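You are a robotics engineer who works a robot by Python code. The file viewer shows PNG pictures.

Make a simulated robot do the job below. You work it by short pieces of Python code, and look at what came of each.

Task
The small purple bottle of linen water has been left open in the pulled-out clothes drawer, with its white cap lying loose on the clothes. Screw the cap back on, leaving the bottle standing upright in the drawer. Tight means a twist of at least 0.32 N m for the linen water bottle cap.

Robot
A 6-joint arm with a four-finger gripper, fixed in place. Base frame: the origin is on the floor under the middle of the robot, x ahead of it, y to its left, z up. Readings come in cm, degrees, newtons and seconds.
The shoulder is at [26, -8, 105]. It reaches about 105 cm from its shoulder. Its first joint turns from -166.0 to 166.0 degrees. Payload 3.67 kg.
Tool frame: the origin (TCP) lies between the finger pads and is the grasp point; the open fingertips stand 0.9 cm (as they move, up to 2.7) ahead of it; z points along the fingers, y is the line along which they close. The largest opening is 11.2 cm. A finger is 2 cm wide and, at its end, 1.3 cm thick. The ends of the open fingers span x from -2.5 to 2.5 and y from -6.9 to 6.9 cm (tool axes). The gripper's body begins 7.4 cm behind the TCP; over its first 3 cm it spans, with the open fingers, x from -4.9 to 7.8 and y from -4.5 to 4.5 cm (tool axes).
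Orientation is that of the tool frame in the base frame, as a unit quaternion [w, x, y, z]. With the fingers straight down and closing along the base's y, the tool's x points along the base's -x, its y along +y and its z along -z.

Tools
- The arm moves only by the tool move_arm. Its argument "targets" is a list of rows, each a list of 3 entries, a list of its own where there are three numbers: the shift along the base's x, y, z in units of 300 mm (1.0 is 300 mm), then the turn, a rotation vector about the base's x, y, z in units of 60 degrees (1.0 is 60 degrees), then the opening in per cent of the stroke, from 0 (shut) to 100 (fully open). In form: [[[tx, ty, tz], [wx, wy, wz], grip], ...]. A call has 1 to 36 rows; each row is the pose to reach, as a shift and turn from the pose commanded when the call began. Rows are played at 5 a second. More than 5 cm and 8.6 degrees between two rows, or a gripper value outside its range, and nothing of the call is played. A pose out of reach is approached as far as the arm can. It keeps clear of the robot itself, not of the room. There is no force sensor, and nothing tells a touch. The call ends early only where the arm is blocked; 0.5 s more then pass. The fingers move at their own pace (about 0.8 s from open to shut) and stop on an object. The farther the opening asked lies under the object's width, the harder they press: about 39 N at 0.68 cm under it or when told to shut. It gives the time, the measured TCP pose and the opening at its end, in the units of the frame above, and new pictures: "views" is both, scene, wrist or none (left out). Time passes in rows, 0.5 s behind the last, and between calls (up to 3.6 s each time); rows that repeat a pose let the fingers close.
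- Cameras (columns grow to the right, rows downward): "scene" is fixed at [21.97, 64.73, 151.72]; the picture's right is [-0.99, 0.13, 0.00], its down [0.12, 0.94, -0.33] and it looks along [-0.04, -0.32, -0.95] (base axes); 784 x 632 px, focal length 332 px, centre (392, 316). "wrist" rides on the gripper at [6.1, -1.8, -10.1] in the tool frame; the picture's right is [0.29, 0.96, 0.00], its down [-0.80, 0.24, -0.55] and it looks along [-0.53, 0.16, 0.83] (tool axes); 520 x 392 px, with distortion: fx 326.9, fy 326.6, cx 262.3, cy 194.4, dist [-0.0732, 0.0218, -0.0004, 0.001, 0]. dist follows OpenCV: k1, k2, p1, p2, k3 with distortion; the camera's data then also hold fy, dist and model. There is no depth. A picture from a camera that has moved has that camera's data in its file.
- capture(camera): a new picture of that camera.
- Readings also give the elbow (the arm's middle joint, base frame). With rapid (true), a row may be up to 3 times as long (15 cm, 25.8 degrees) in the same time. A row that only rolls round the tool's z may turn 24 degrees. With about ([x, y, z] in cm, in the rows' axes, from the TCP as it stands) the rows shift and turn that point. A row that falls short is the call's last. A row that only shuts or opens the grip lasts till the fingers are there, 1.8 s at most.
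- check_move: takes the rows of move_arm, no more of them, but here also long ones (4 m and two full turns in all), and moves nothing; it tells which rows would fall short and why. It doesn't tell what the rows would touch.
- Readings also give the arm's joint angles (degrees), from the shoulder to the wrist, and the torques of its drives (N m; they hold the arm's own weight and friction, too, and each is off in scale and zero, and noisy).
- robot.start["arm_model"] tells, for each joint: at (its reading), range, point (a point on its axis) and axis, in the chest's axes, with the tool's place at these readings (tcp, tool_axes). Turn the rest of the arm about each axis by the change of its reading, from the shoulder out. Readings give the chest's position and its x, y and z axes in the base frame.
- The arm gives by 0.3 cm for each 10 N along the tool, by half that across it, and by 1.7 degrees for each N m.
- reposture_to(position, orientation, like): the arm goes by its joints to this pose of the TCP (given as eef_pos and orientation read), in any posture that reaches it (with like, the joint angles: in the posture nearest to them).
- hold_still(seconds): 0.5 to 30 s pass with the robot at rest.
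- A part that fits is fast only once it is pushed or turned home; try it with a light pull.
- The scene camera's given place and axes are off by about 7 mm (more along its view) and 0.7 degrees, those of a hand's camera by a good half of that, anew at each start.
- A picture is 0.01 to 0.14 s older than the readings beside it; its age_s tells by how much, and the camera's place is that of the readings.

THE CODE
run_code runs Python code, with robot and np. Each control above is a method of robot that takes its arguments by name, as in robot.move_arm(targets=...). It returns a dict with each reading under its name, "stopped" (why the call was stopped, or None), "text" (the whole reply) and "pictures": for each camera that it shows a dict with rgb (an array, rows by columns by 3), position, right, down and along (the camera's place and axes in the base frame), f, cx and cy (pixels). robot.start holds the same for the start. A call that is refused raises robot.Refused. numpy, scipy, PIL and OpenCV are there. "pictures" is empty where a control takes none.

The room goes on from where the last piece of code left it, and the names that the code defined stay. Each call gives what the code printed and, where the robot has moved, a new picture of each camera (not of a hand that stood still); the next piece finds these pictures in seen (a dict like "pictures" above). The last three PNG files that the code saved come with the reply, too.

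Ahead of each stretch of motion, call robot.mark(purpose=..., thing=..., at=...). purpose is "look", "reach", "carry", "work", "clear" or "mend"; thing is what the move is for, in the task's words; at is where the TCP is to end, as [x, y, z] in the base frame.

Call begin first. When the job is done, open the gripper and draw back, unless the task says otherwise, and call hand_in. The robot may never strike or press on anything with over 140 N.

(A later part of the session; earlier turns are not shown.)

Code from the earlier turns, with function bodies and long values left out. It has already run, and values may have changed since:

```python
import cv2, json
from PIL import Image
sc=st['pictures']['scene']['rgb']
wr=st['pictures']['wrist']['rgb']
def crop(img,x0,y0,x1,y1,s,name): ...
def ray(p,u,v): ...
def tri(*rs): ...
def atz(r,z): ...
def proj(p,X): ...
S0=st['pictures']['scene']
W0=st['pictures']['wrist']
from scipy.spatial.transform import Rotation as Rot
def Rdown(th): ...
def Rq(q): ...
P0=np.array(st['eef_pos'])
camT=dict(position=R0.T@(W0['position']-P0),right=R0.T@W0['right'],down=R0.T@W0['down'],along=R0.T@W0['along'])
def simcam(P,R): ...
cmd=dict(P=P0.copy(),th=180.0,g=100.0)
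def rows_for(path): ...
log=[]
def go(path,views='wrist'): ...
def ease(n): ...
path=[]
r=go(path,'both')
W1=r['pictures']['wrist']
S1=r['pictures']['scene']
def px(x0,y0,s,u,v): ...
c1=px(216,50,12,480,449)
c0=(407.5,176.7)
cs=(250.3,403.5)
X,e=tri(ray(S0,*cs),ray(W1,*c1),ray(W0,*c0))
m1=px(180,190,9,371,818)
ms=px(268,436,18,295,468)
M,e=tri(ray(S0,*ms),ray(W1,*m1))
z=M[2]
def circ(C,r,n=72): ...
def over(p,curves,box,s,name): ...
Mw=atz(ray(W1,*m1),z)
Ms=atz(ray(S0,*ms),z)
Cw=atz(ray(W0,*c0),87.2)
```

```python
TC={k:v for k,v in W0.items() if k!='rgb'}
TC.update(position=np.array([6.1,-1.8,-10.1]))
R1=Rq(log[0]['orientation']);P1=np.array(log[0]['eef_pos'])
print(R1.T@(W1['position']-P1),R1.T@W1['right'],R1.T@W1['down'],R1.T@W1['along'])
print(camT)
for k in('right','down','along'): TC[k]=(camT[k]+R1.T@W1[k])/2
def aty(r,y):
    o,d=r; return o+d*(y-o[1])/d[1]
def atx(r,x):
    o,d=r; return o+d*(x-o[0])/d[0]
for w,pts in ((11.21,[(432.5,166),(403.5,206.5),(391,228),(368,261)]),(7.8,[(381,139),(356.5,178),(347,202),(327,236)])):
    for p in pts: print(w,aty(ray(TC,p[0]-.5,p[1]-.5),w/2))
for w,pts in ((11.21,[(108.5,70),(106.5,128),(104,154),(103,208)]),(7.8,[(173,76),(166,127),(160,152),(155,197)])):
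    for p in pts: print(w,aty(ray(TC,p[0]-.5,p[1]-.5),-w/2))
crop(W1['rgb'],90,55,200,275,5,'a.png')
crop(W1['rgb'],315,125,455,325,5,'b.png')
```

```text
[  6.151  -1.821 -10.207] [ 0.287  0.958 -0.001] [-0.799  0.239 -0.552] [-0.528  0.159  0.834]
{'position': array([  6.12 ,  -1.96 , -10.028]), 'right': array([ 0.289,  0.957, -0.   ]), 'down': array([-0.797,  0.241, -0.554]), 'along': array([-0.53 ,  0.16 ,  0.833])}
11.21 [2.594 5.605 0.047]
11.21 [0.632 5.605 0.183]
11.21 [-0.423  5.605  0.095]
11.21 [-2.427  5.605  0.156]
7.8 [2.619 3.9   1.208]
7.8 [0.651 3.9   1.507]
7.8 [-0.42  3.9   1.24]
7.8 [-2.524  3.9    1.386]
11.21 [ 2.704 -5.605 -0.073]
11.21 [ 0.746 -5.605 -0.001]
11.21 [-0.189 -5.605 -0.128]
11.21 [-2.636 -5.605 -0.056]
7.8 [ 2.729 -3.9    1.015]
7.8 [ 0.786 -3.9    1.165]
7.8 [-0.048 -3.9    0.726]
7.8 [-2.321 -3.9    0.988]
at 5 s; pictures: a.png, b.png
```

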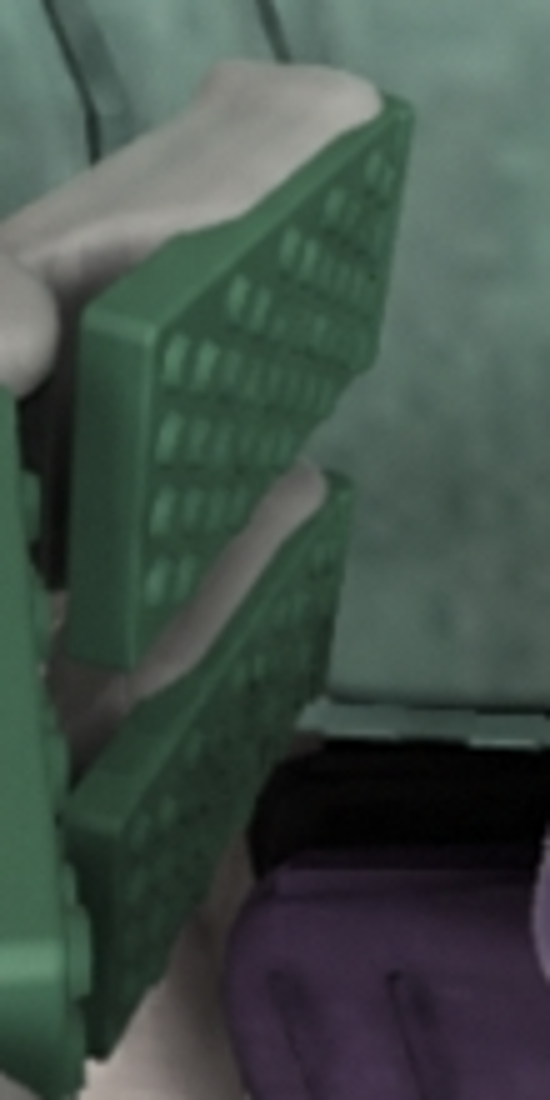

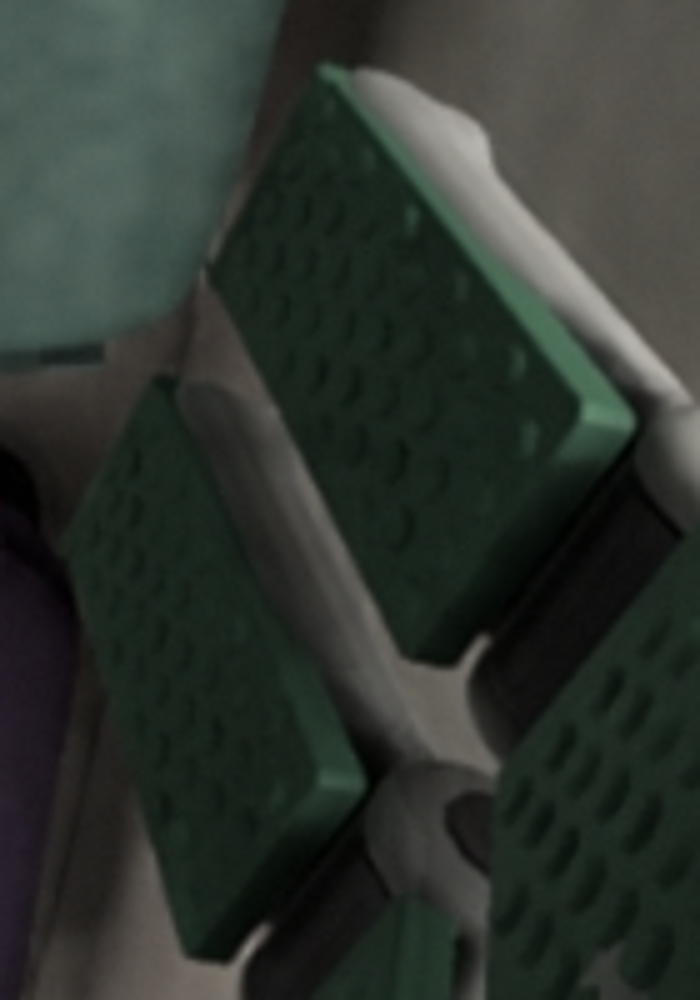

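```python
A=cmd['P'].copy();B=np.array([48.27,56.68,92.0])
r=go([(A+(B-A)*s,300,70-22*s) for s in ease(5)],'wrist')
W2=r['pictures']['wrist']
print(W2['position'],W2['along'])
crop(W2['rgb'],0,0,520,392,2,'a.png')
over(W2,[circ([48.12,56.45,87.0],1.745),circ([48.218,56.353,87.5],1.71)],(205,80,325,200),8,'b.png')
```

```text
t 6.8 stop None pos [48.07, 56.48, 92.13] cmd [48.27 56.68 92.  ] th 300.25 z [  0.184  -0.37  -57.299] w 5.37 
  q [-77.1, 46.0, 0.0, 74.6, -0.3, 59.5, -43.0] tq [2.18, -49.37, 1.69, -17.48, -1.92, -0.05, 0.06]
[ 52.84  52.14 102.22] [-0.402  0.376 -0.835]
at 7 s; pictures: scene, wrist, a.png, b.png
```

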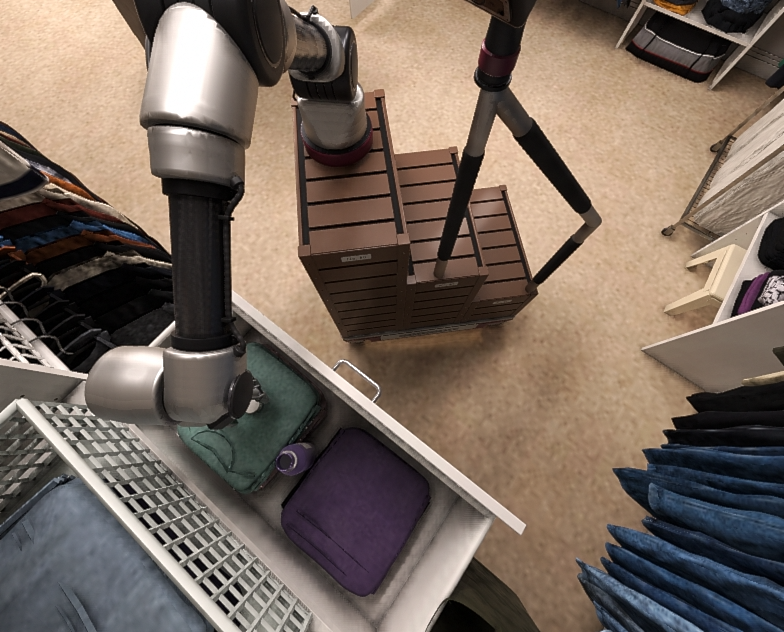

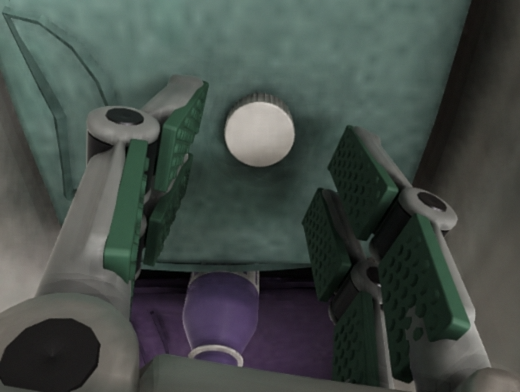

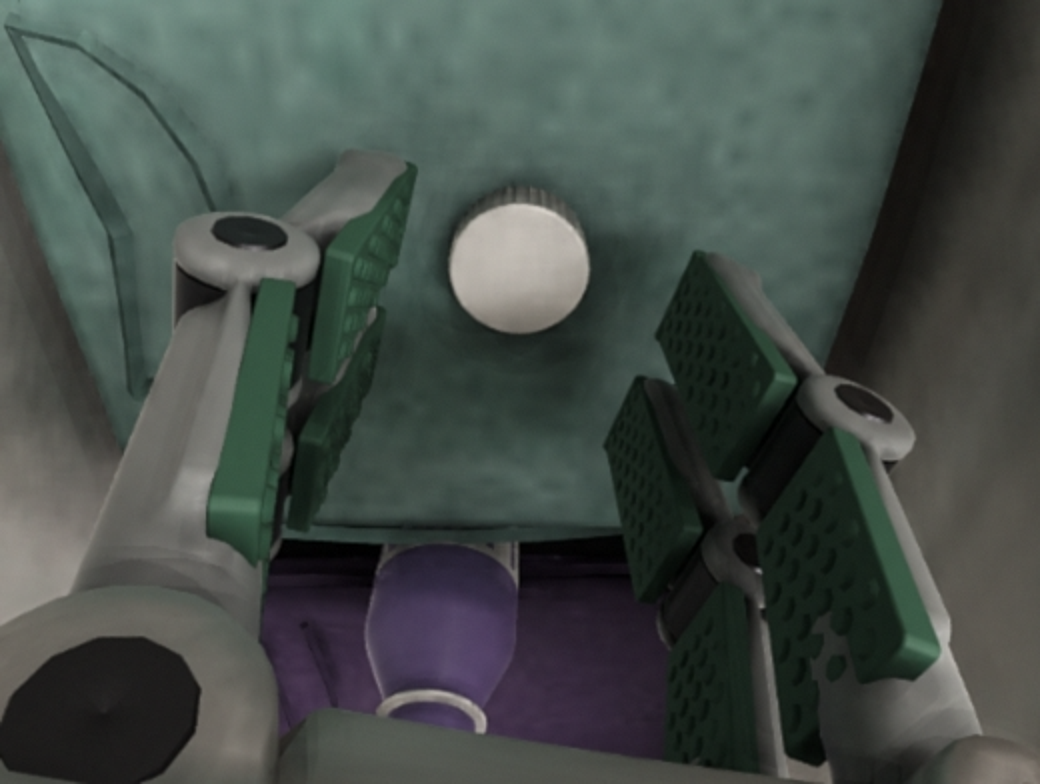

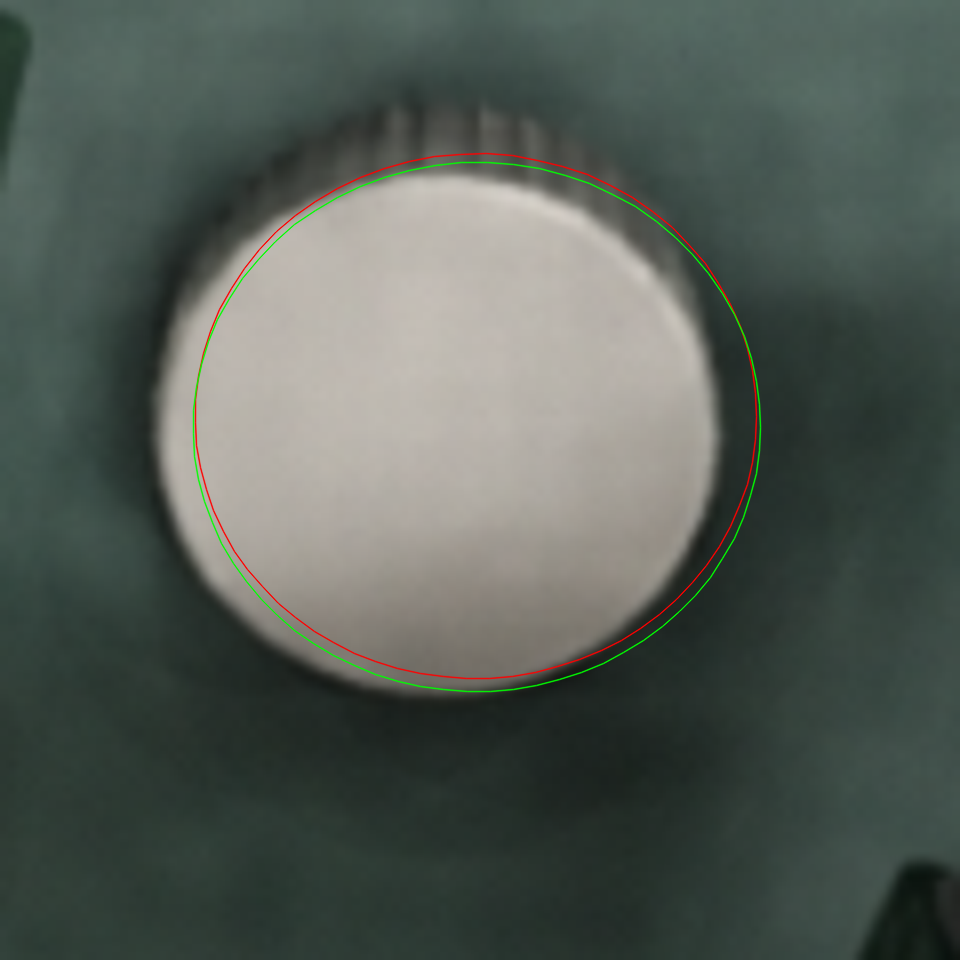

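```python
from scipy.ndimage import map_coordinates, gaussian_filter
from scipy.optimize import least_squares
def edgepts(img,c,r0,r1,angs,ch=0,sign=-1):
    g=gaussian_filter(img[:,:,ch].astype(float),0.6); out=[]
    rr=np.arange(r0,r1,0.1)
    for a in np.radians(angs):
        v=map_coordinates(g,[c[1]+rr*np.sin(a),c[0]+rr*np.cos(a)],order=3)
        i=np.argmax(sign*np.gradient(v)); out.append((c[0]+rr[i]*np.cos(a),c[1]+rr[i]*np.sin(a)))
    return np.array(out)
def fitcirc(p,pts,z):
    Q=np.array([atz(ray(p,*u),z) for u in pts])[:,:2]
    f=least_squares(lambda x:np.linalg.norm(Q-x[:2],axis=1)-x[2],[*Q.mean(0),1.7],loss='soft_l1',f_scale=0.02)
    return f.x,np.std(f.fun)
e1=edgepts(W1['rgb'],c1,20,29,np.arange(0,360,5)); e2=edgepts(W2['rgb'],(259.2,133.8),28,39,np.arange(0,360,5))
e0=edgepts(W0['rgb'],c0,9,18,np.arange(80,340,5))
for z in (86.6,86.8,87,87.2,87.4): print(z,fitcirc(W0,e0,z),fitcirc(W1,e1,z),fitcirc(W2,e2,z))
crop(W2['rgb'],130,65,220,275,5,'a.png')
crop(W2['rgb'],295,115,415,315,5,'b.png')
```

```text
86.6 (array([48.618, 57.044,  1.73 ]), np.float64(0.020369790609123133)) (array([48.003, 56.574,  1.755]), np.float64(0.012228044740442708)) (array([48.075, 56.824,  1.784]), np.float64(0.012297774374156033))
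86.8 (array([48.536, 56.91 ,  1.72 ]), np.float64(0.020243886307777535)) (array([48.041, 56.535,  1.74 ]), np.float64(0.012124577530626155)) (array([48.136, 56.764,  1.761]), np.float64(0.012139648915194715))
87 (array([48.454, 56.775,  1.709]), np.float64(0.0201179920989773)) (array([48.079, 56.495,  1.726]), np.float64(0.012021114947128635)) (array([48.197, 56.704,  1.738]), np.float64(0.011981519903797708))
87.2 (array([48.371, 56.641,  1.698]), np.float64(0.01999210808513212)) (array([48.117, 56.455,  1.711]), np.float64(0.011917657057936357)) (array([48.258, 56.644,  1.715]), np.float64(0.01182338773525376))
87.4 (array([48.289, 56.507,  1.688]), np.float64(0.019866234359134333)) (array([48.155, 56.415,  1.696]), np.float64(0.011814203855517406)) (array([48.319, 56.584,  1.692]), np.float64(0.011665252755976224))
at 7 s; pictures: a.png, b.png
```

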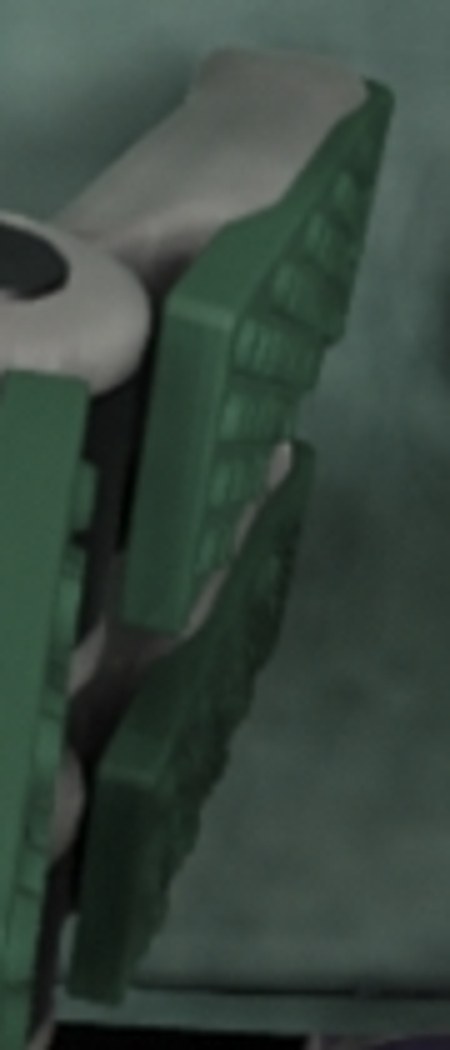

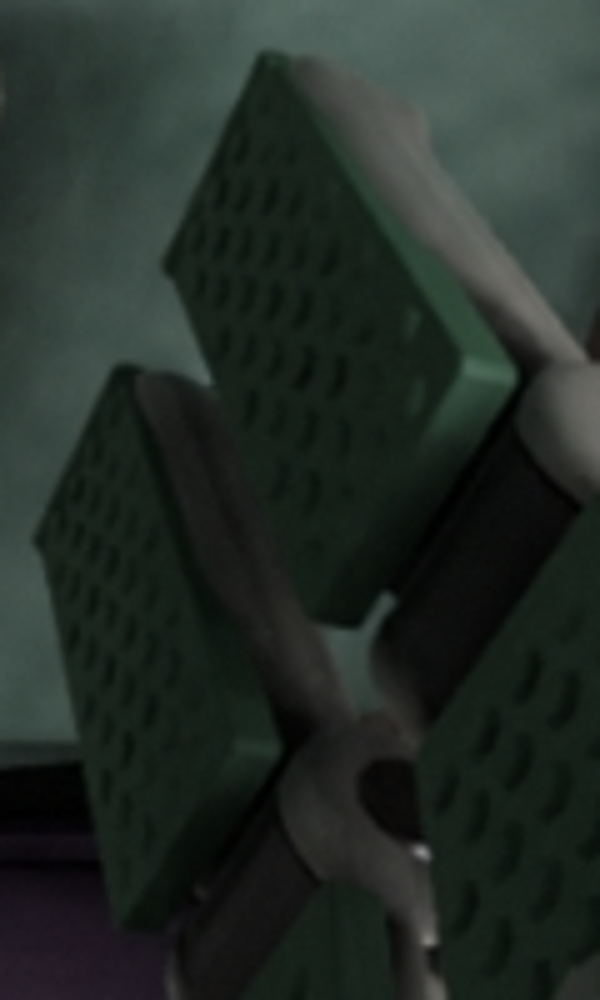

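```python
xs=[2.5,.5,-.5,-2.5]
obs=[]
def add(k,w,side,org,tips,rears):
    for x,t in zip(xs,tips):
        if t: obs.append((k,w,side,x,0,px(*org,5,*t)))
    for x,t in zip(xs,rears):
        if t: obs.append((k,w,side,x,1,px(*org,5,*t)))
add(1,5.37,-1,(130,65),[(395,92),(343,340),(316,450),None],[(234,320),(180,633),(160,785),(120,1003)])
add(1,5.37,1,(295,115),[(261,53),(163,266),(113,370),(33,541)],[(465,358),(318,622),(238,740),(117,928)])
add(0,7.8,-1,(90,55),[(414,106),(375,368),(354,482),None],[(157,333),(133,668),(121,828),(103,1058)])
add(0,7.8,1,(315,125),[(322,67),(206,270),(156,379),(60,550)],[(584,405),(405,655),(322,772),(190,958)])
for x,p in zip(xs,[(432.5,166),(403.5,206.5),(391,228),(368,261)]): obs.append((2,11.21,1,x,0,(p[0]-.5,p[1]-.5)))
for x,p in zip(xs[:3],[(108.5,70),(106.5,128),(104,154)]): obs.append((2,11.21,-1,x,0,(p[0]-.5,p[1]-.5)))
def mk(x):
    c=dict(TC); Rr=Rot.from_rotvec(np.radians(x[2:5])).as_matrix()
    c['position']=np.array([6.1+x[0],-1.8+x[1],-10.1])
    for k in('right','down','along'): c[k]=Rr@TC[k]
    return c
def res(x):
    c=mk(x); o=[]
    for k,w,s,xx,re,uv in obs:
        X=[np.sign(xx)*(x[10] if abs(xx)>1 else x[11]),s*(w/2+x[8]+re*x[12]),x[5+k]-re*x[9]]
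        o+=list(proj(c,X)[0]-uv)
    return np.r_[o,x[:2]/0.4,x[2:5]/0.4]
f=least_squares(res,[0,0,0,0,0,2,2.5,.9,0.1,3.5,2.5,.5,0],loss='soft_l1')
print(f.x,np.std(f.fun)); print(np.sqrt(np.diag(np.linalg.inv(f.jac.T@f.jac))))
TC2=mk(f.x)
Q=fitcirc(TC2,e2,102.22-87.3-10.1); print('cap in tool',Q,102.22-87.3-10.1)
```

```text
[-0.185  0.049  0.061  0.086 -0.272  1.272  1.66   0.068 -0.001  4.331
  2.457  0.526  0.178] 0.5707006124175924
[0.061 0.041 0.161 0.256 0.121 0.113 0.122 0.086 0.035 0.061 0.023 0.012
 0.019]
cap in tool (array([-0.249, -0.022,  1.705]), np.float64(0.011686131137506446)) 4.820000000000002
at 7 s; pictures: none, as the robot has not moved
```

```python
A=cmd['P'].copy();B=np.array([48.15,56.89,87.8])
path=[(A+(B-A)*s,300,48) for s in ease(4)]+[(B,300,48),(B,300,0)]
r=go(path,'wrist')
W3=r['pictures']['wrist']
print(W3['position'],W3['along'])
crop(W3['rgb'],150,60,410,320,4,'a.png')
```

```text
t 9.1 stop None pos [47.92, 56.81, 87.86] cmd [48.15 56.89 87.8 ] th 300.25 z [ -0.015  -0.256 -57.299] w 3.29 
  q [-77.1, 49.0, 0.0, 75.4, -0.1, 55.6, -43.0] tq [1.6, -49.73, 2.15, -15.92, -1.85, -0.12, -0.01]
[52.78 52.37 98.09] [-0.403  0.376 -0.834]
at 9 s; pictures: scene, wrist, a.png
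```

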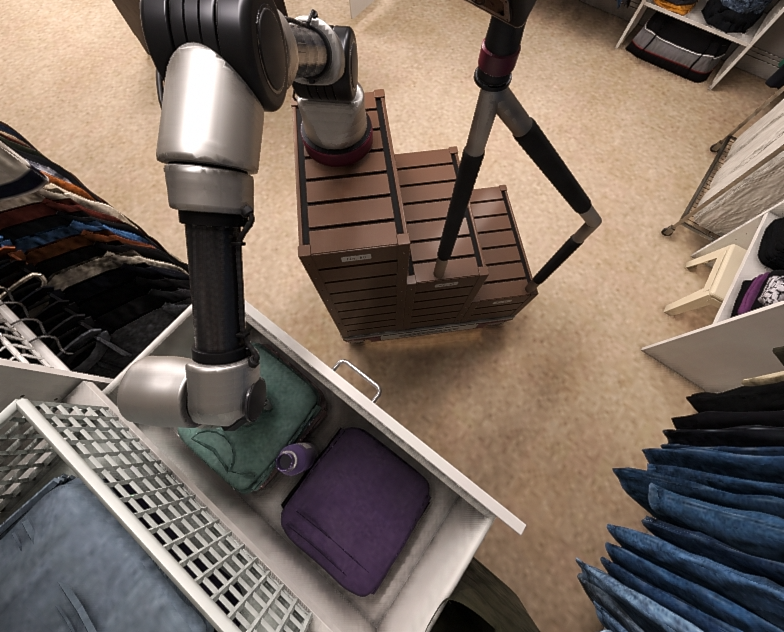

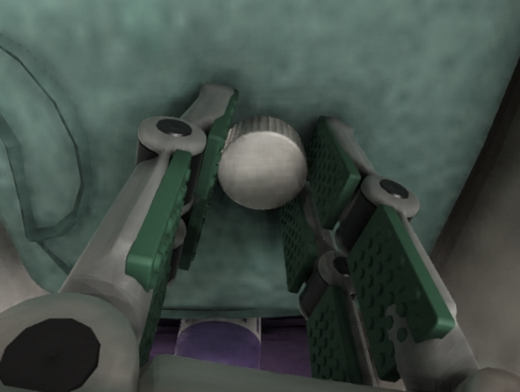

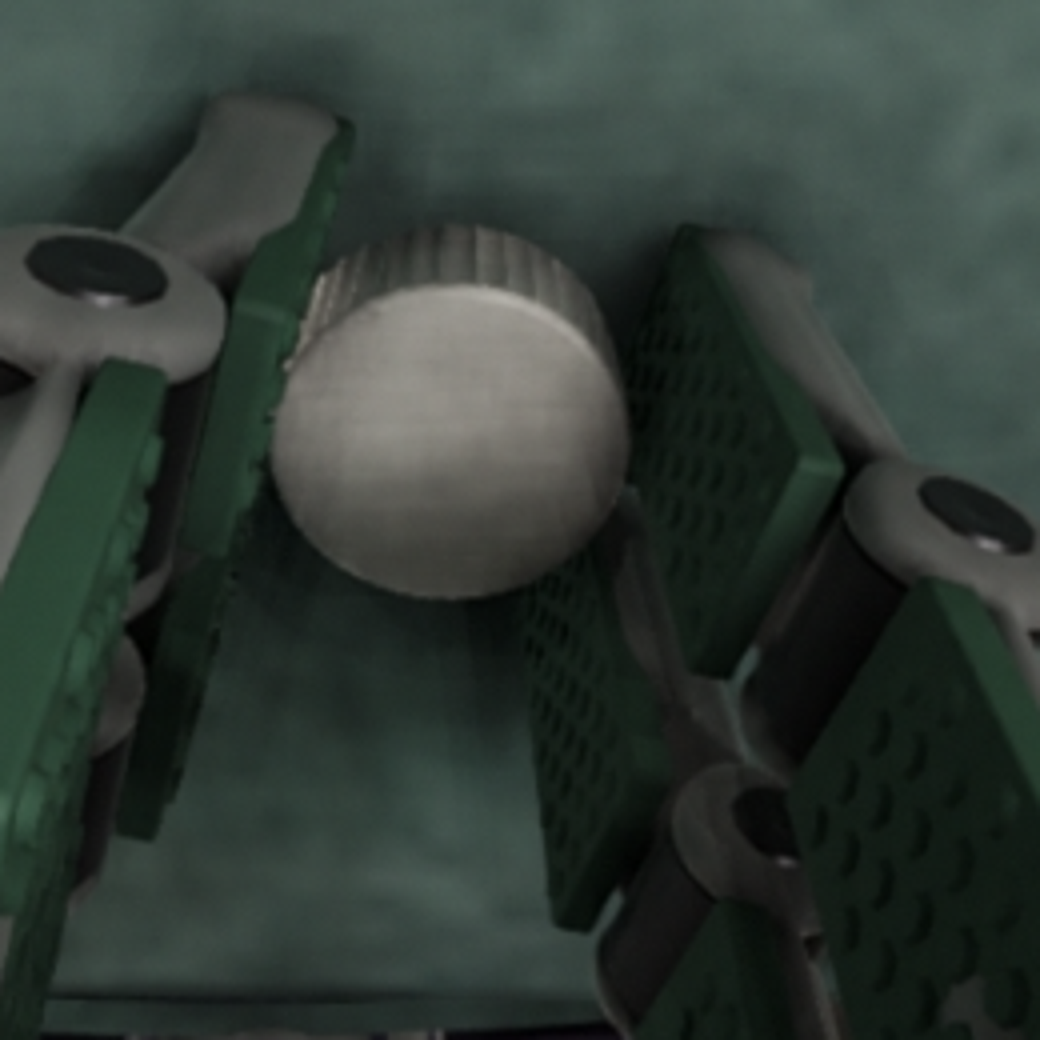

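```python
def capfit(img,c0=(262,170),angs=np.r_[np.arange(20,170,4),np.arange(215,330,4)],cam=None):
    cam=cam or TC2
    ee=[]
    for a in angs:
        rad=1/np.hypot(np.cos(np.radians(a))/44.5,np.sin(np.radians(a))/39.3)
        ee.append(edgepts(img,c0,rad-3.5,rad+3.5,[a])[0])
    ee=np.array(ee)
    def rs(x):
        Q=np.array([atz(ray(cam,*u),x[2]) for u in ee])[:,:2]
        return np.linalg.norm(Q-x[:2],axis=1)-1.703
    f=least_squares(rs,[0,0,.6],loss='soft_l1',f_scale=0.02)
    return f.x,np.std(f.fun),ee
Ct,sd,e3=capfit(W3['rgb']);print(Ct,sd)
T3=dict(TC2,rgb=W3['rgb'])
tips=[np.array([[2.457,s*1.645,1.8],[-2.457,s*1.645,1.8]]) for s in(-1,1)]
over(T3,[circ(Ct,1.703),circ(Ct+[0,0,1.7],1.703)]+tips,(200,75,350,250),6,'a.png')
```

```text
[0.032 0.036 0.684] 0.01982806000423326
at 9 s; pictures: a.png
```

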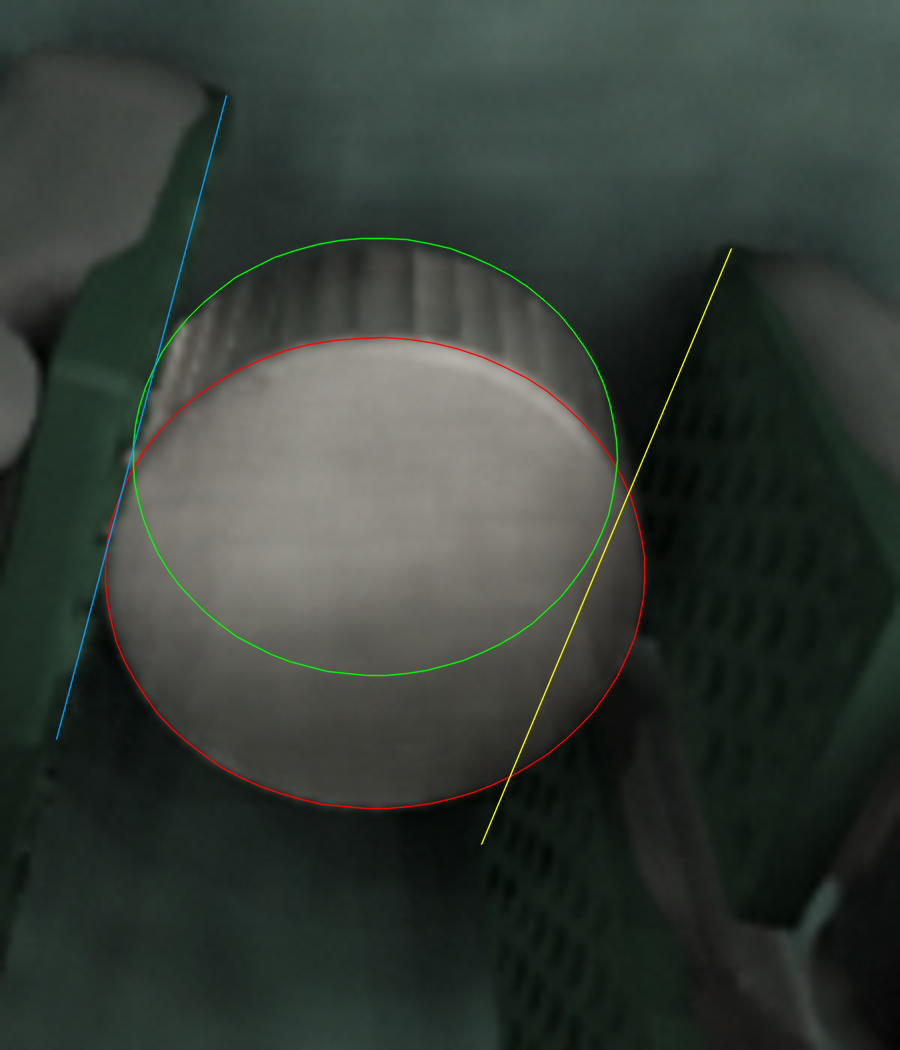

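```python
crop(wr,270,310,430,392,6,'a.png')
crop(sc,50,355,150,435,10,'b.png')
```

```text
at 9 s; pictures: a.png, b.png
```

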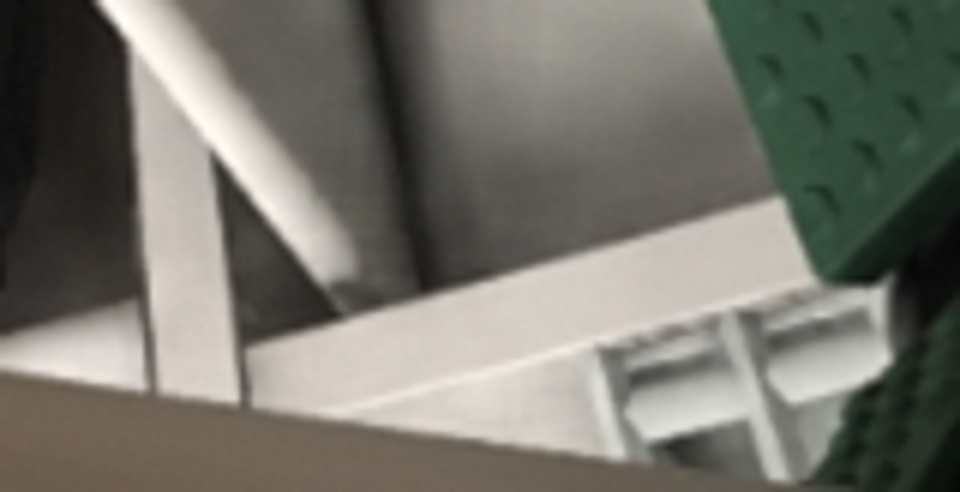

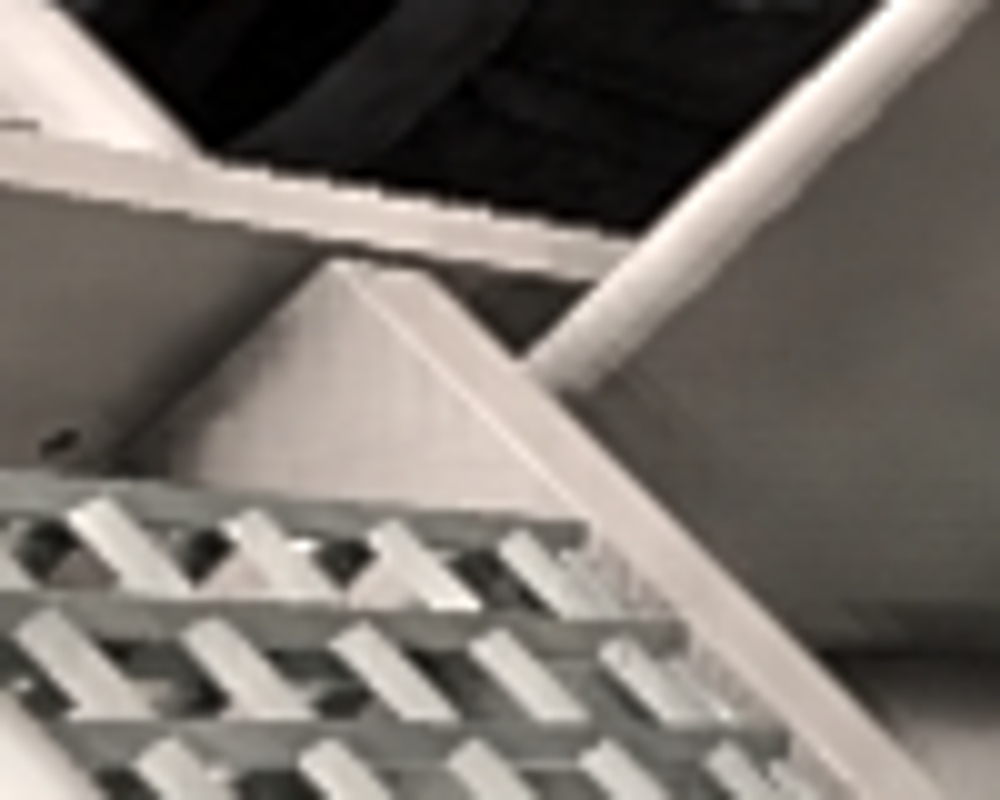

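```python
a0=np.array([50.62,38.24,0]);tt=np.array([-0.7185,0.6955,0]);nn=np.array([0.6955,0.7185,0])
def tn(X): return np.array([(X-a0)@tt,(X-a0)@nn,X[2]])
X,e=tri(ray(S0,*px(50,355,10,420,272)),ray(W0,*px(270,310,6,245,348)));print('shelf low corner',X,e,tn(X))
X2,e=tri(ray(S0,*px(50,355,10,585,530)),ray(W0,*px(270,310,6,605,350)));print('basket foot',X2,e,tn(X2))
for uv in [(104,392),(150,437),(200,487),(313,604),(340,631)]:
    print(uv,tn(atz(ray(S0,*uv),X[2])))
print('mouth',tn(M))
for z in (110,112,114,116): print(z,tn(atz(ray(S0,28,402),z)),tn(atz(ray(S0,252,631),z)))
crop(sc,180,460,400,632,4,'a.png')
```

```text
shelf low corner [68.063 51.184 99.476] [0.56, 0.56] [-3.53  21.432 99.476]
basket foot [ 63.544  55.868 101.194] [0.54, 0.54] [  2.974  21.655 101.194]
(104, 392) [ 0.037 21.073 99.476]
(150, 437) [10.856 21.146 99.476]
(200, 487) [21.745 21.313 99.476]
(313, 604) [43.413 21.957 99.476]
(340, 631) [47.943 22.02  99.476]
mouth [27.726 13.659 92.867]
110 [  1.441  22.935 110.   ] [ 39.08   22.661 110.   ]
112 [  3.242  21.793 112.   ] [ 39.077  21.531 112.   ]
114 [  5.043  20.651 114.   ] [ 39.074  20.402 114.   ]
116 [  6.844  19.509 116.   ] [ 39.07   19.273 116.   ]
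at 9 s; pictures: a.png
```

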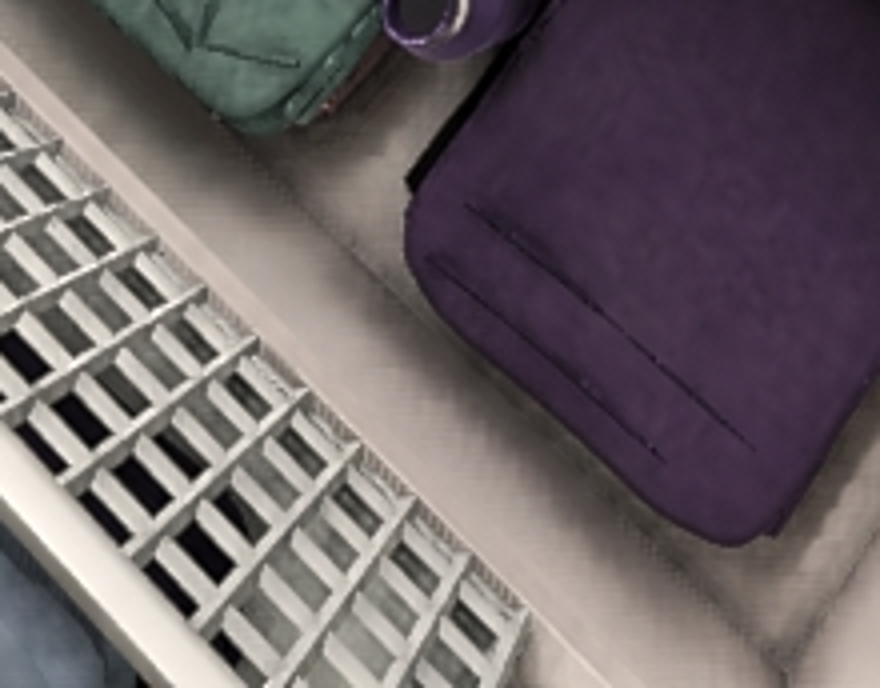

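```python
robot.mark(purpose="carry",thing="white cap",at=[40.2,67.3,94.3])
A=cmd['P'].copy();B=np.array([44.4,63.0,97.6])
path=[]
for s in ease(9):
    P=A+(B-A)*s**2.2; P[2]=A[2]+(B[2]-A[2])*(1-(1-s)**1.6)
    path.append((P,300+18*s**1.5,0))
r=go(path,'wrist')
W4=r['pictures']['wrist']
print(W4['position'],W4['along'])
crop(W4['rgb'],170,90,350,310,5,'a.png')
```

```text
t 11.5 stop None pos [44.26, 62.84, 97.76] cmd [44.4 63.  97.6] th 317.69 z [  0.024  -0.255 -57.299] w 3.29 
  q [-81.1, 51.1, 0.0, 55.6, -0.1, 73.4, -56.6] tq [1.77, -52.76, 2.16, -18.36, -2.18, -0.11, 0.14]
[ 50.04  60.06 107.79] [-0.5    0.234 -0.834]
at 12 s; pictures: scene, wrist, a.png
```

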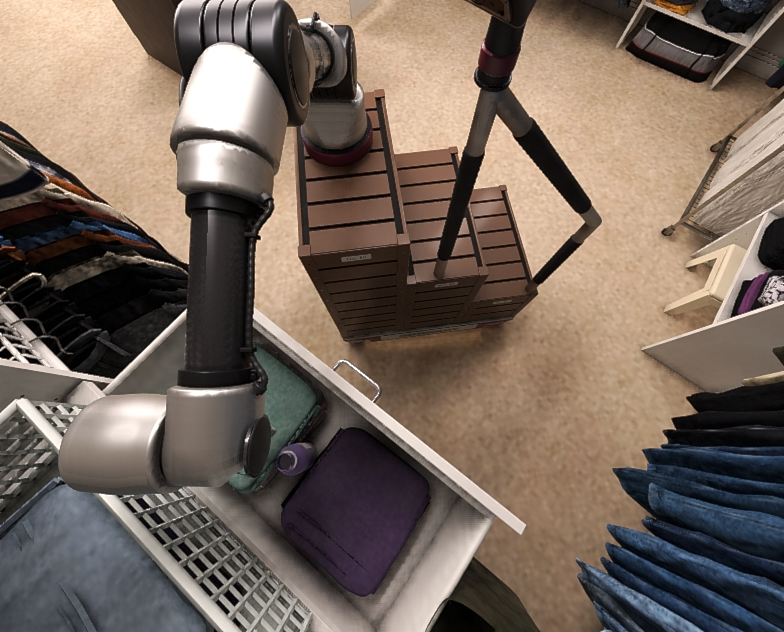

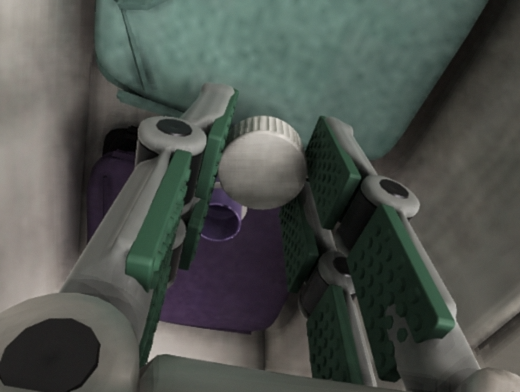

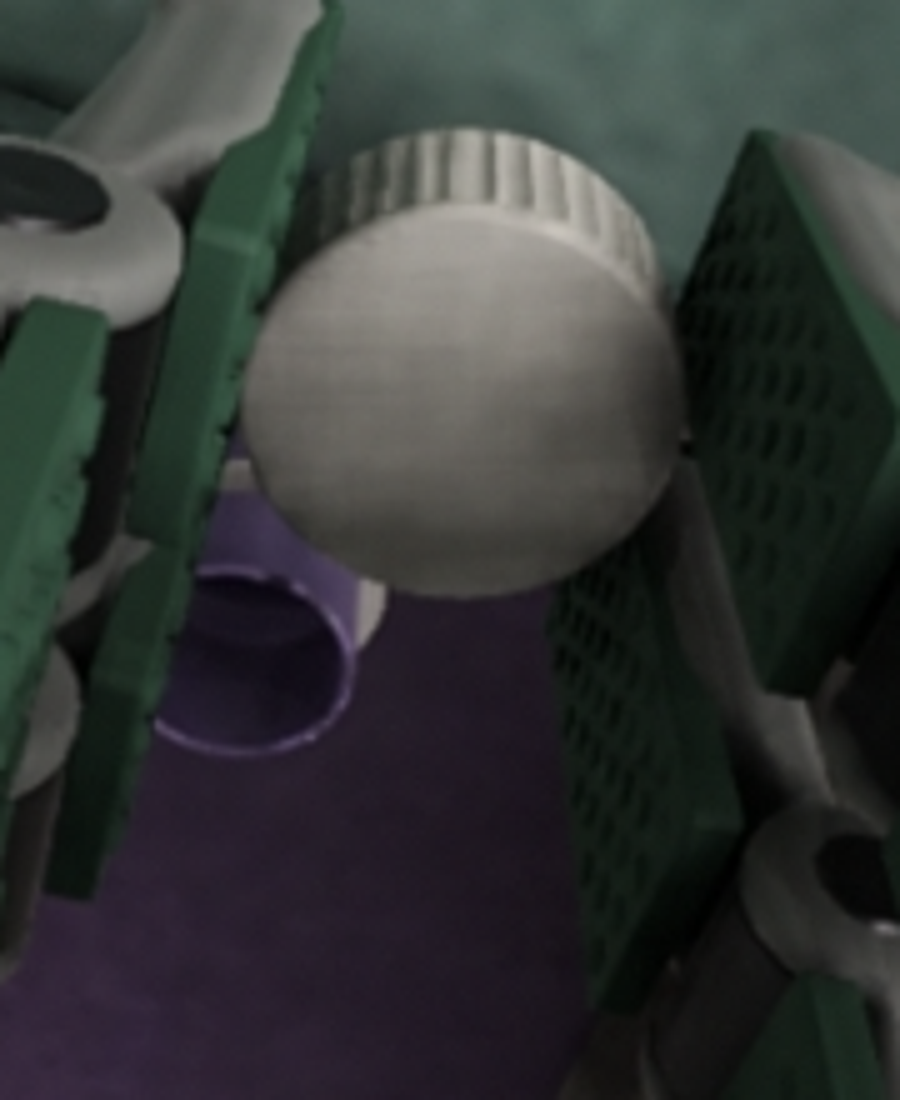

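```python
Anom=np.stack([TC['right'],TC['down'],TC['along']],1)
def poseof(r,W):
    Rm=Rq(r['orientation']); Pm=np.array(r['eef_pos'])
    Rc=np.stack([W['right'],W['down'],W['along']],1)@np.linalg.inv(Anom)
    Rc=Rot.from_matrix(Rc)
    Ra=Rot.from_quat([Rot.from_matrix(Rm).as_quat(),Rc.as_quat()]).mean().as_matrix()
    Pc=W['position']-Ra@np.array([6.1,-1.8,-10.1])
    return (Pm+Pc)/2,Ra
def camat(P,R,rgb,T=None):
    T=T or TC2
    d=dict(T,rgb=rgb); d['position']=P+R@T['position']
    for k in('right','down','along'): d[k]=R@T[k]
    return d
poses=[poseof(r,r['pictures']['wrist']) for r in log]
for P,R in poses: print(P,R[:,2]*57.3,np.degrees(np.arctan2(R[1,0],R[0,0]))%360)
V1=camat(*poses[0],W1['rgb']);V2=camat(*poses[1],W2['rgb']);V4=camat(*poses[3],W4['rgb'])
def ridge(img,c,a,b,angs,w=2.5):
    g=gaussian_filter(img.astype(float).sum(2),0.5);out=[]
    for t in np.radians(angs):
        rad=1/np.hypot(np.cos(t)/a,np.sin(t)/b); rr=np.arange(rad-w,rad+w,.1)
        v=map_coordinates(g,[c[1]+rr*np.sin(t),c[0]+rr*np.cos(t)],order=3)
        i=np.argmin(np.gradient(np.gradient(gaussian_filter(v,4)))[5:-5])+5
        out.append((c[0]+rr[i]*np.cos(t),c[1]+rr[i]*np.sin(t)))
    return np.array(out)
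k1=ridge(W1['rgb'],m1,17.4,12,np.arange(0,360,8)); k4=ridge(W4['rgb'],px(170,90,5,238,661),22.5,18.3,np.arange(-110,135,6))
for z in (92.4,92.6,92.8,93,93.2,93.4,93.6): print(z,fitcirc(V1,k1,z),fitcirc(V4,k4,z))
print('cap',fitcirc(V1,e1,87.3),fitcirc(V2,e2,87.3))
print(capfit(W4['rgb'])[:2])
```

```text
[ 47.825  56.212 100.171] [ -0.195  -0.17  -57.299] 300.2265831318873
[48.158 56.474 92.11 ] [  0.168  -0.222 -57.299] 300.19776424528095
[48.039 56.757 87.917] [  0.017  -0.184 -57.3  ] 300.20078853425855
[44.287 62.815 97.72 ] [ -0.016  -0.248 -57.299] 317.71275952726035
92.4 (array([39.798, 68.055,  1.402]), np.float64(0.0187118475161597)) (array([39.984, 67.798,  1.392]), np.float64(0.027857219916090043))
92.6 (array([39.939, 67.876,  1.386]), np.float64(0.01850226013005254)) (array([40.112, 67.699,  1.374]), np.float64(0.027490890173740182))
92.8 (array([40.079, 67.696,  1.37 ]), np.float64(0.0182926771416534)) (array([40.24 , 67.6  ,  1.356]), np.float64(0.027124600327409418))
93 (array([40.22 , 67.517,  1.355]), np.float64(0.01808309852201133)) (array([40.368, 67.501,  1.338]), np.float64(0.026758351715518294))
93.2 (array([40.36 , 67.337,  1.339]), np.float64(0.017873524247096036)) (array([40.495, 67.403,  1.32 ]), np.float64(0.026392145756221657))
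93.4 (array([40.501, 67.158,  1.323]), np.float64(0.01766395429813831)) (array([40.623, 67.304,  1.302]), np.float64(0.026025983936054972))
93.6 (array([40.641, 66.978,  1.307]), np.float64(0.017454388677867017)) (array([40.751, 67.205,  1.284]), np.float64(0.025659867736348447))
cap (array([47.995, 56.548,  1.699]), np.float64(0.01196378931854997)) (array([48.07 , 56.677,  1.702]), np.float64(0.011975921897069506))
(array([0.04 , 0.069, 0.717]), np.float64(0.060961368850532986))
at 12 s; pictures: none, as the robot has not moved
```

```python
A=cmd['P'].copy();B=np.array([40.6,67.58,96.4])
path=[]
for s in ease(5):
    P=A+(B-A)*s; P[2]=A[2]+(B[2]-A[2])*s**2
    path.append((P,318+4*s,0))
r=go(path,'wrist')
W5=r['pictures']['wrist']; poses.append(poseof(r,W5)); V5=camat(*poses[-1],W5['rgb']); print(poses[-1][0],poses[-1][1][:,2]*57.3)
Mo=np.array([40.495,67.403,93.2])
over(V5,[circ(Mo,1.39),circ(Mo-[0,0,1.7],1.39),circ(Mo-[0,0,1.7],1.70)],(190,30,340,220),6,'a.png')
crop(W5['rgb'],190,30,340,220,6,'b.png')
```

```text
t 13.1 stop None pos [40.37, 67.4, 96.51] cmd [40.6  67.58 96.4 ] th 321.93 z [  0.034  -0.254 -57.299] w 3.29 
  q [-84.4, 59.8, 0.0, 40.0, -0.1, 80.4, -57.6] tq [1.95, -56.25, 1.21, -18.41, -2.01, -0.17, 0.05]
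[40.465 67.4   96.476] [ -0.029  -0.272 -57.299]
at 13 s; pictures: scene, wrist, a.png, b.png
```

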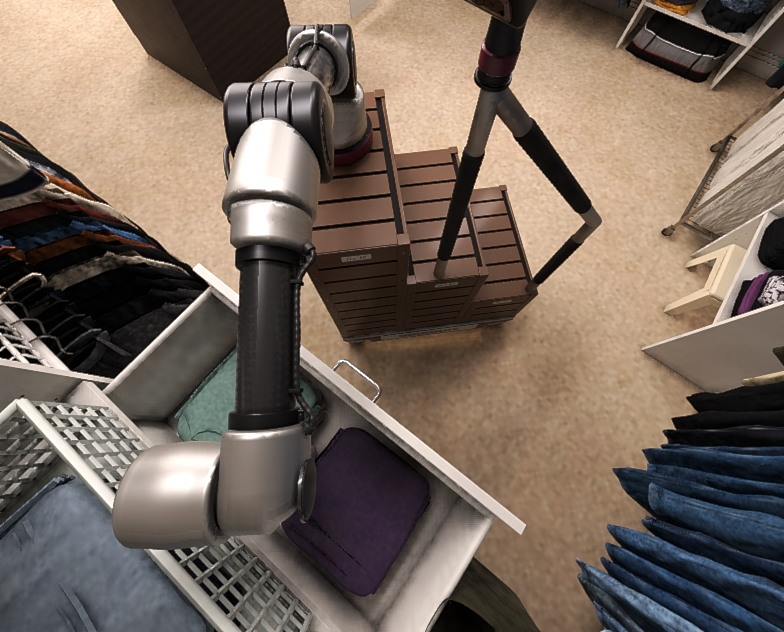

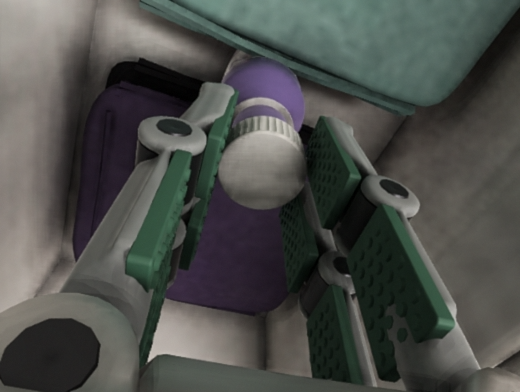

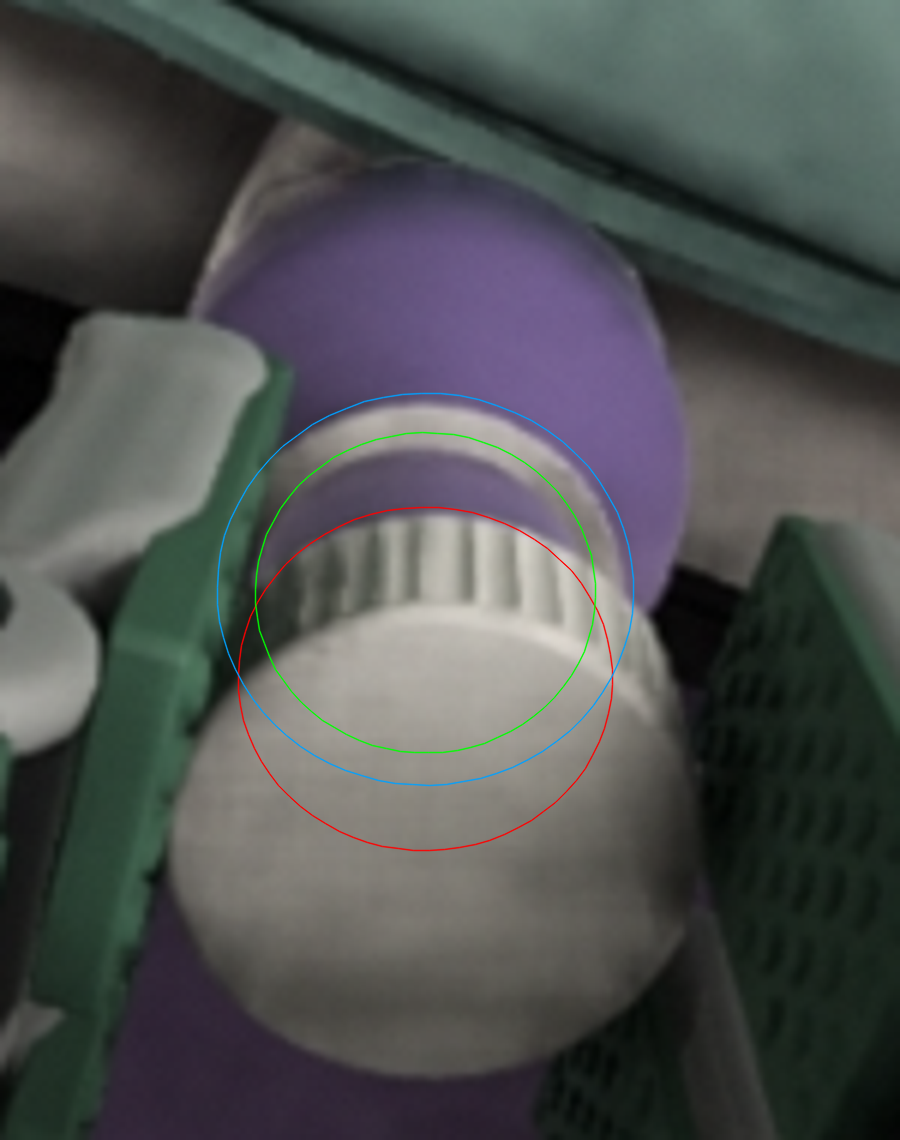

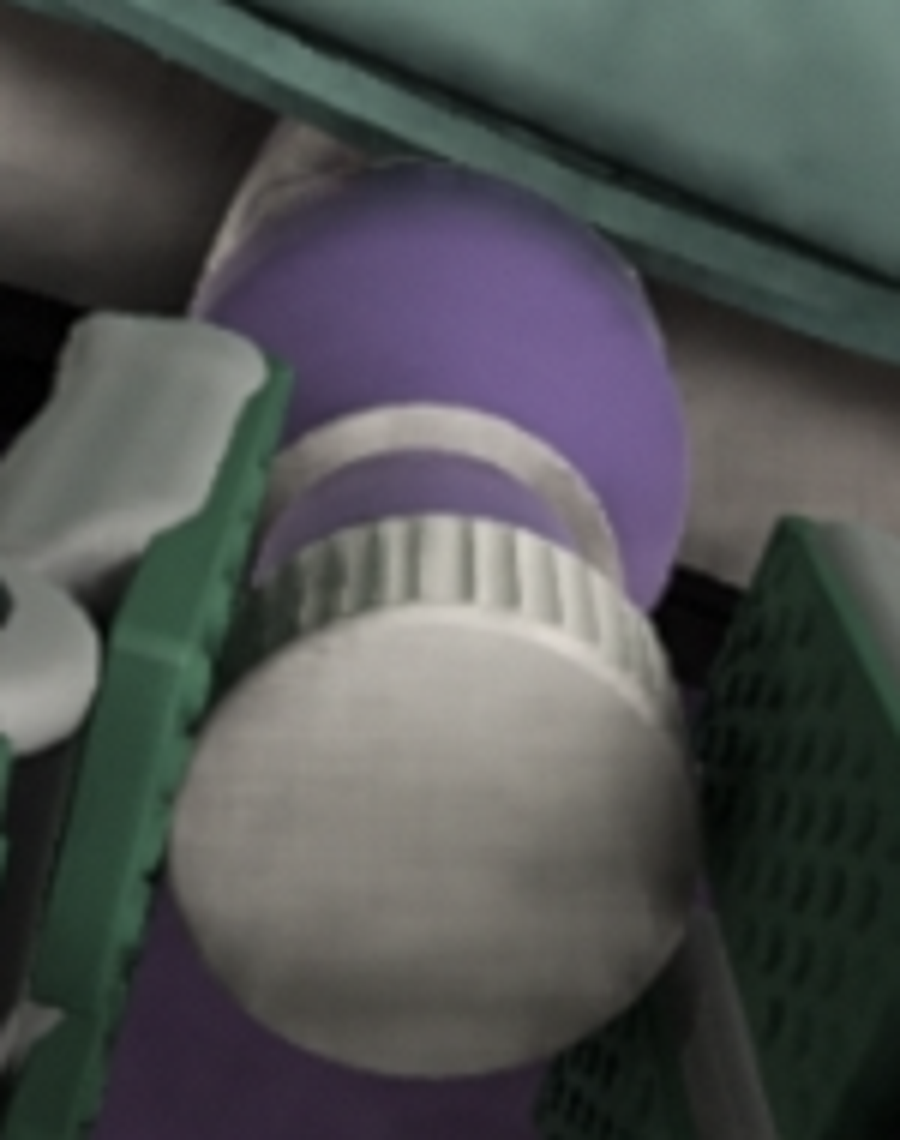

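```python
def snap(V,C,r,angs,sign,w=2.2):
    g=gaussian_filter(V['rgb'][:,:,1].astype(float),0.5);out=[]
    for a in np.radians(angs):
        p=proj(V,[C+r*np.array([np.cos(a+d),np.sin(a+d),0]) for d in(0,0.02)]+[C])
        t=p[1]-p[0];n=np.array([t[1],-t[0]]);n/=np.linalg.norm(n)
        if n@(p[0]-p[2])<0:n=-n
        rr=np.arange(-w,w,.1);v=map_coordinates(g,[p[0,1]+rr*n[1],p[0,0]+rr*n[0]],order=3)
        i=np.argmax(sign*np.gradient(v));out.append(p[0]+rr[i]*n)
    return np.array(out)
def azi(V,C): d=V['position']-C; return np.degrees(np.arctan2(d[1],d[0]))
Cc=np.array([40.36,67.34,91.5]);a=azi(V1,Cc)
ci1=snap(V1,Cc,1.39,a+np.arange(-80,81,8),1,2.5);co1=snap(V1,Cc,1.72,a+np.arange(-80,81,8),-1,2.5)
Cc=np.array([40.4,67.45,91.55]);a=azi(V5,Cc)
ci5=snap(V5,Cc,1.36,a+np.arange(-50,51,5),1,2.5);co5=snap(V5,Cc,1.70,a+np.arange(-45,46,5),-1,2.5)
Cc=np.array([40.43,67.45,91.5]);a=azi(V2,Cc)
ci2=snap(V2,Cc,1.39,a+np.arange(-60,61,8),1,3);co2=snap(V2,Cc,1.72,a+np.arange(-60,61,8),-1,3)
def show(V,pts,box,s,name):
    x0,y0,x1,y1=box
    im=np.array(Image.fromarray(V['rgb'][y0:y1,x0:x1]).resize(((x1-x0)*s,(y1-y0)*s),Image.BICUBIC))
    for p in pts: cv2.circle(im,tuple(np.round((p-[x0,y0]+.5)*s).astype(int)),2,(255,0,0),-1)
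    Image.fromarray(im).save(name)
show(V1,np.r_[ci1,co1,k1],(190,240,255,300),10,'a.png');show(V5,np.r_[ci5,co5],(220,85,305,140),10,'b.png');show(V2,np.r_[ci2,co2],(180,330,255,380),10,'c.png')
def res(x):
    o=[]
    d={1:x[7:10],2:x[10:13],4:x[13:16],5:x[16:19]}
    for k,V,pts,z,rad in [(1,V1,k1,x[2],x[4]),(4,V4,k4,x[2],x[4]),(1,V1,ci1,x[3],x[5]),(5,V5,ci5,x[3],x[5]),(2,V2,ci2,x[3],x[5]),(1,V1,co1,x[3]-0.15,x[6]),(5,V5,co5,x[3]-0.15,x[6]),(2,V2,co2,x[3]-0.15,x[6])]:
        Q=np.array([atz(ray(V,*u),z-d[k][2]) for u in pts])[:,:2]+d[k][:2]
        o+=list((np.linalg.norm(Q-x[:2],axis=1)-rad)/0.04)
    return np.r_[o,x[7:]/0.07]
f=least_squares(res,[40.4,67.4,93.2,91.5,1.33,1.39,1.7]+[0]*12,loss='soft_l1');print(f.x,np.std(f.fun))
print('axis as seen from pose 5',f.x[:2]-f.x[16:18],'cap',(poses[-1][0]+poses[-1][1]@[0.03,0.04,2.28]))
T4=dict(TC2,rgb=W4['rgb'])
```

```text
[40.382 67.478 93.065 91.503  1.343  1.38   1.706  0.078  0.06  -0.049
 -0.045 -0.027 -0.006 -0.01  -0.014  0.036 -0.004 -0.007  0.014] 0.7495589286679893
axis as seen from pose 5 [40.386 67.485] cap [40.463 67.339 94.196]
at 13 s; pictures: a.png, b.png, c.png
```

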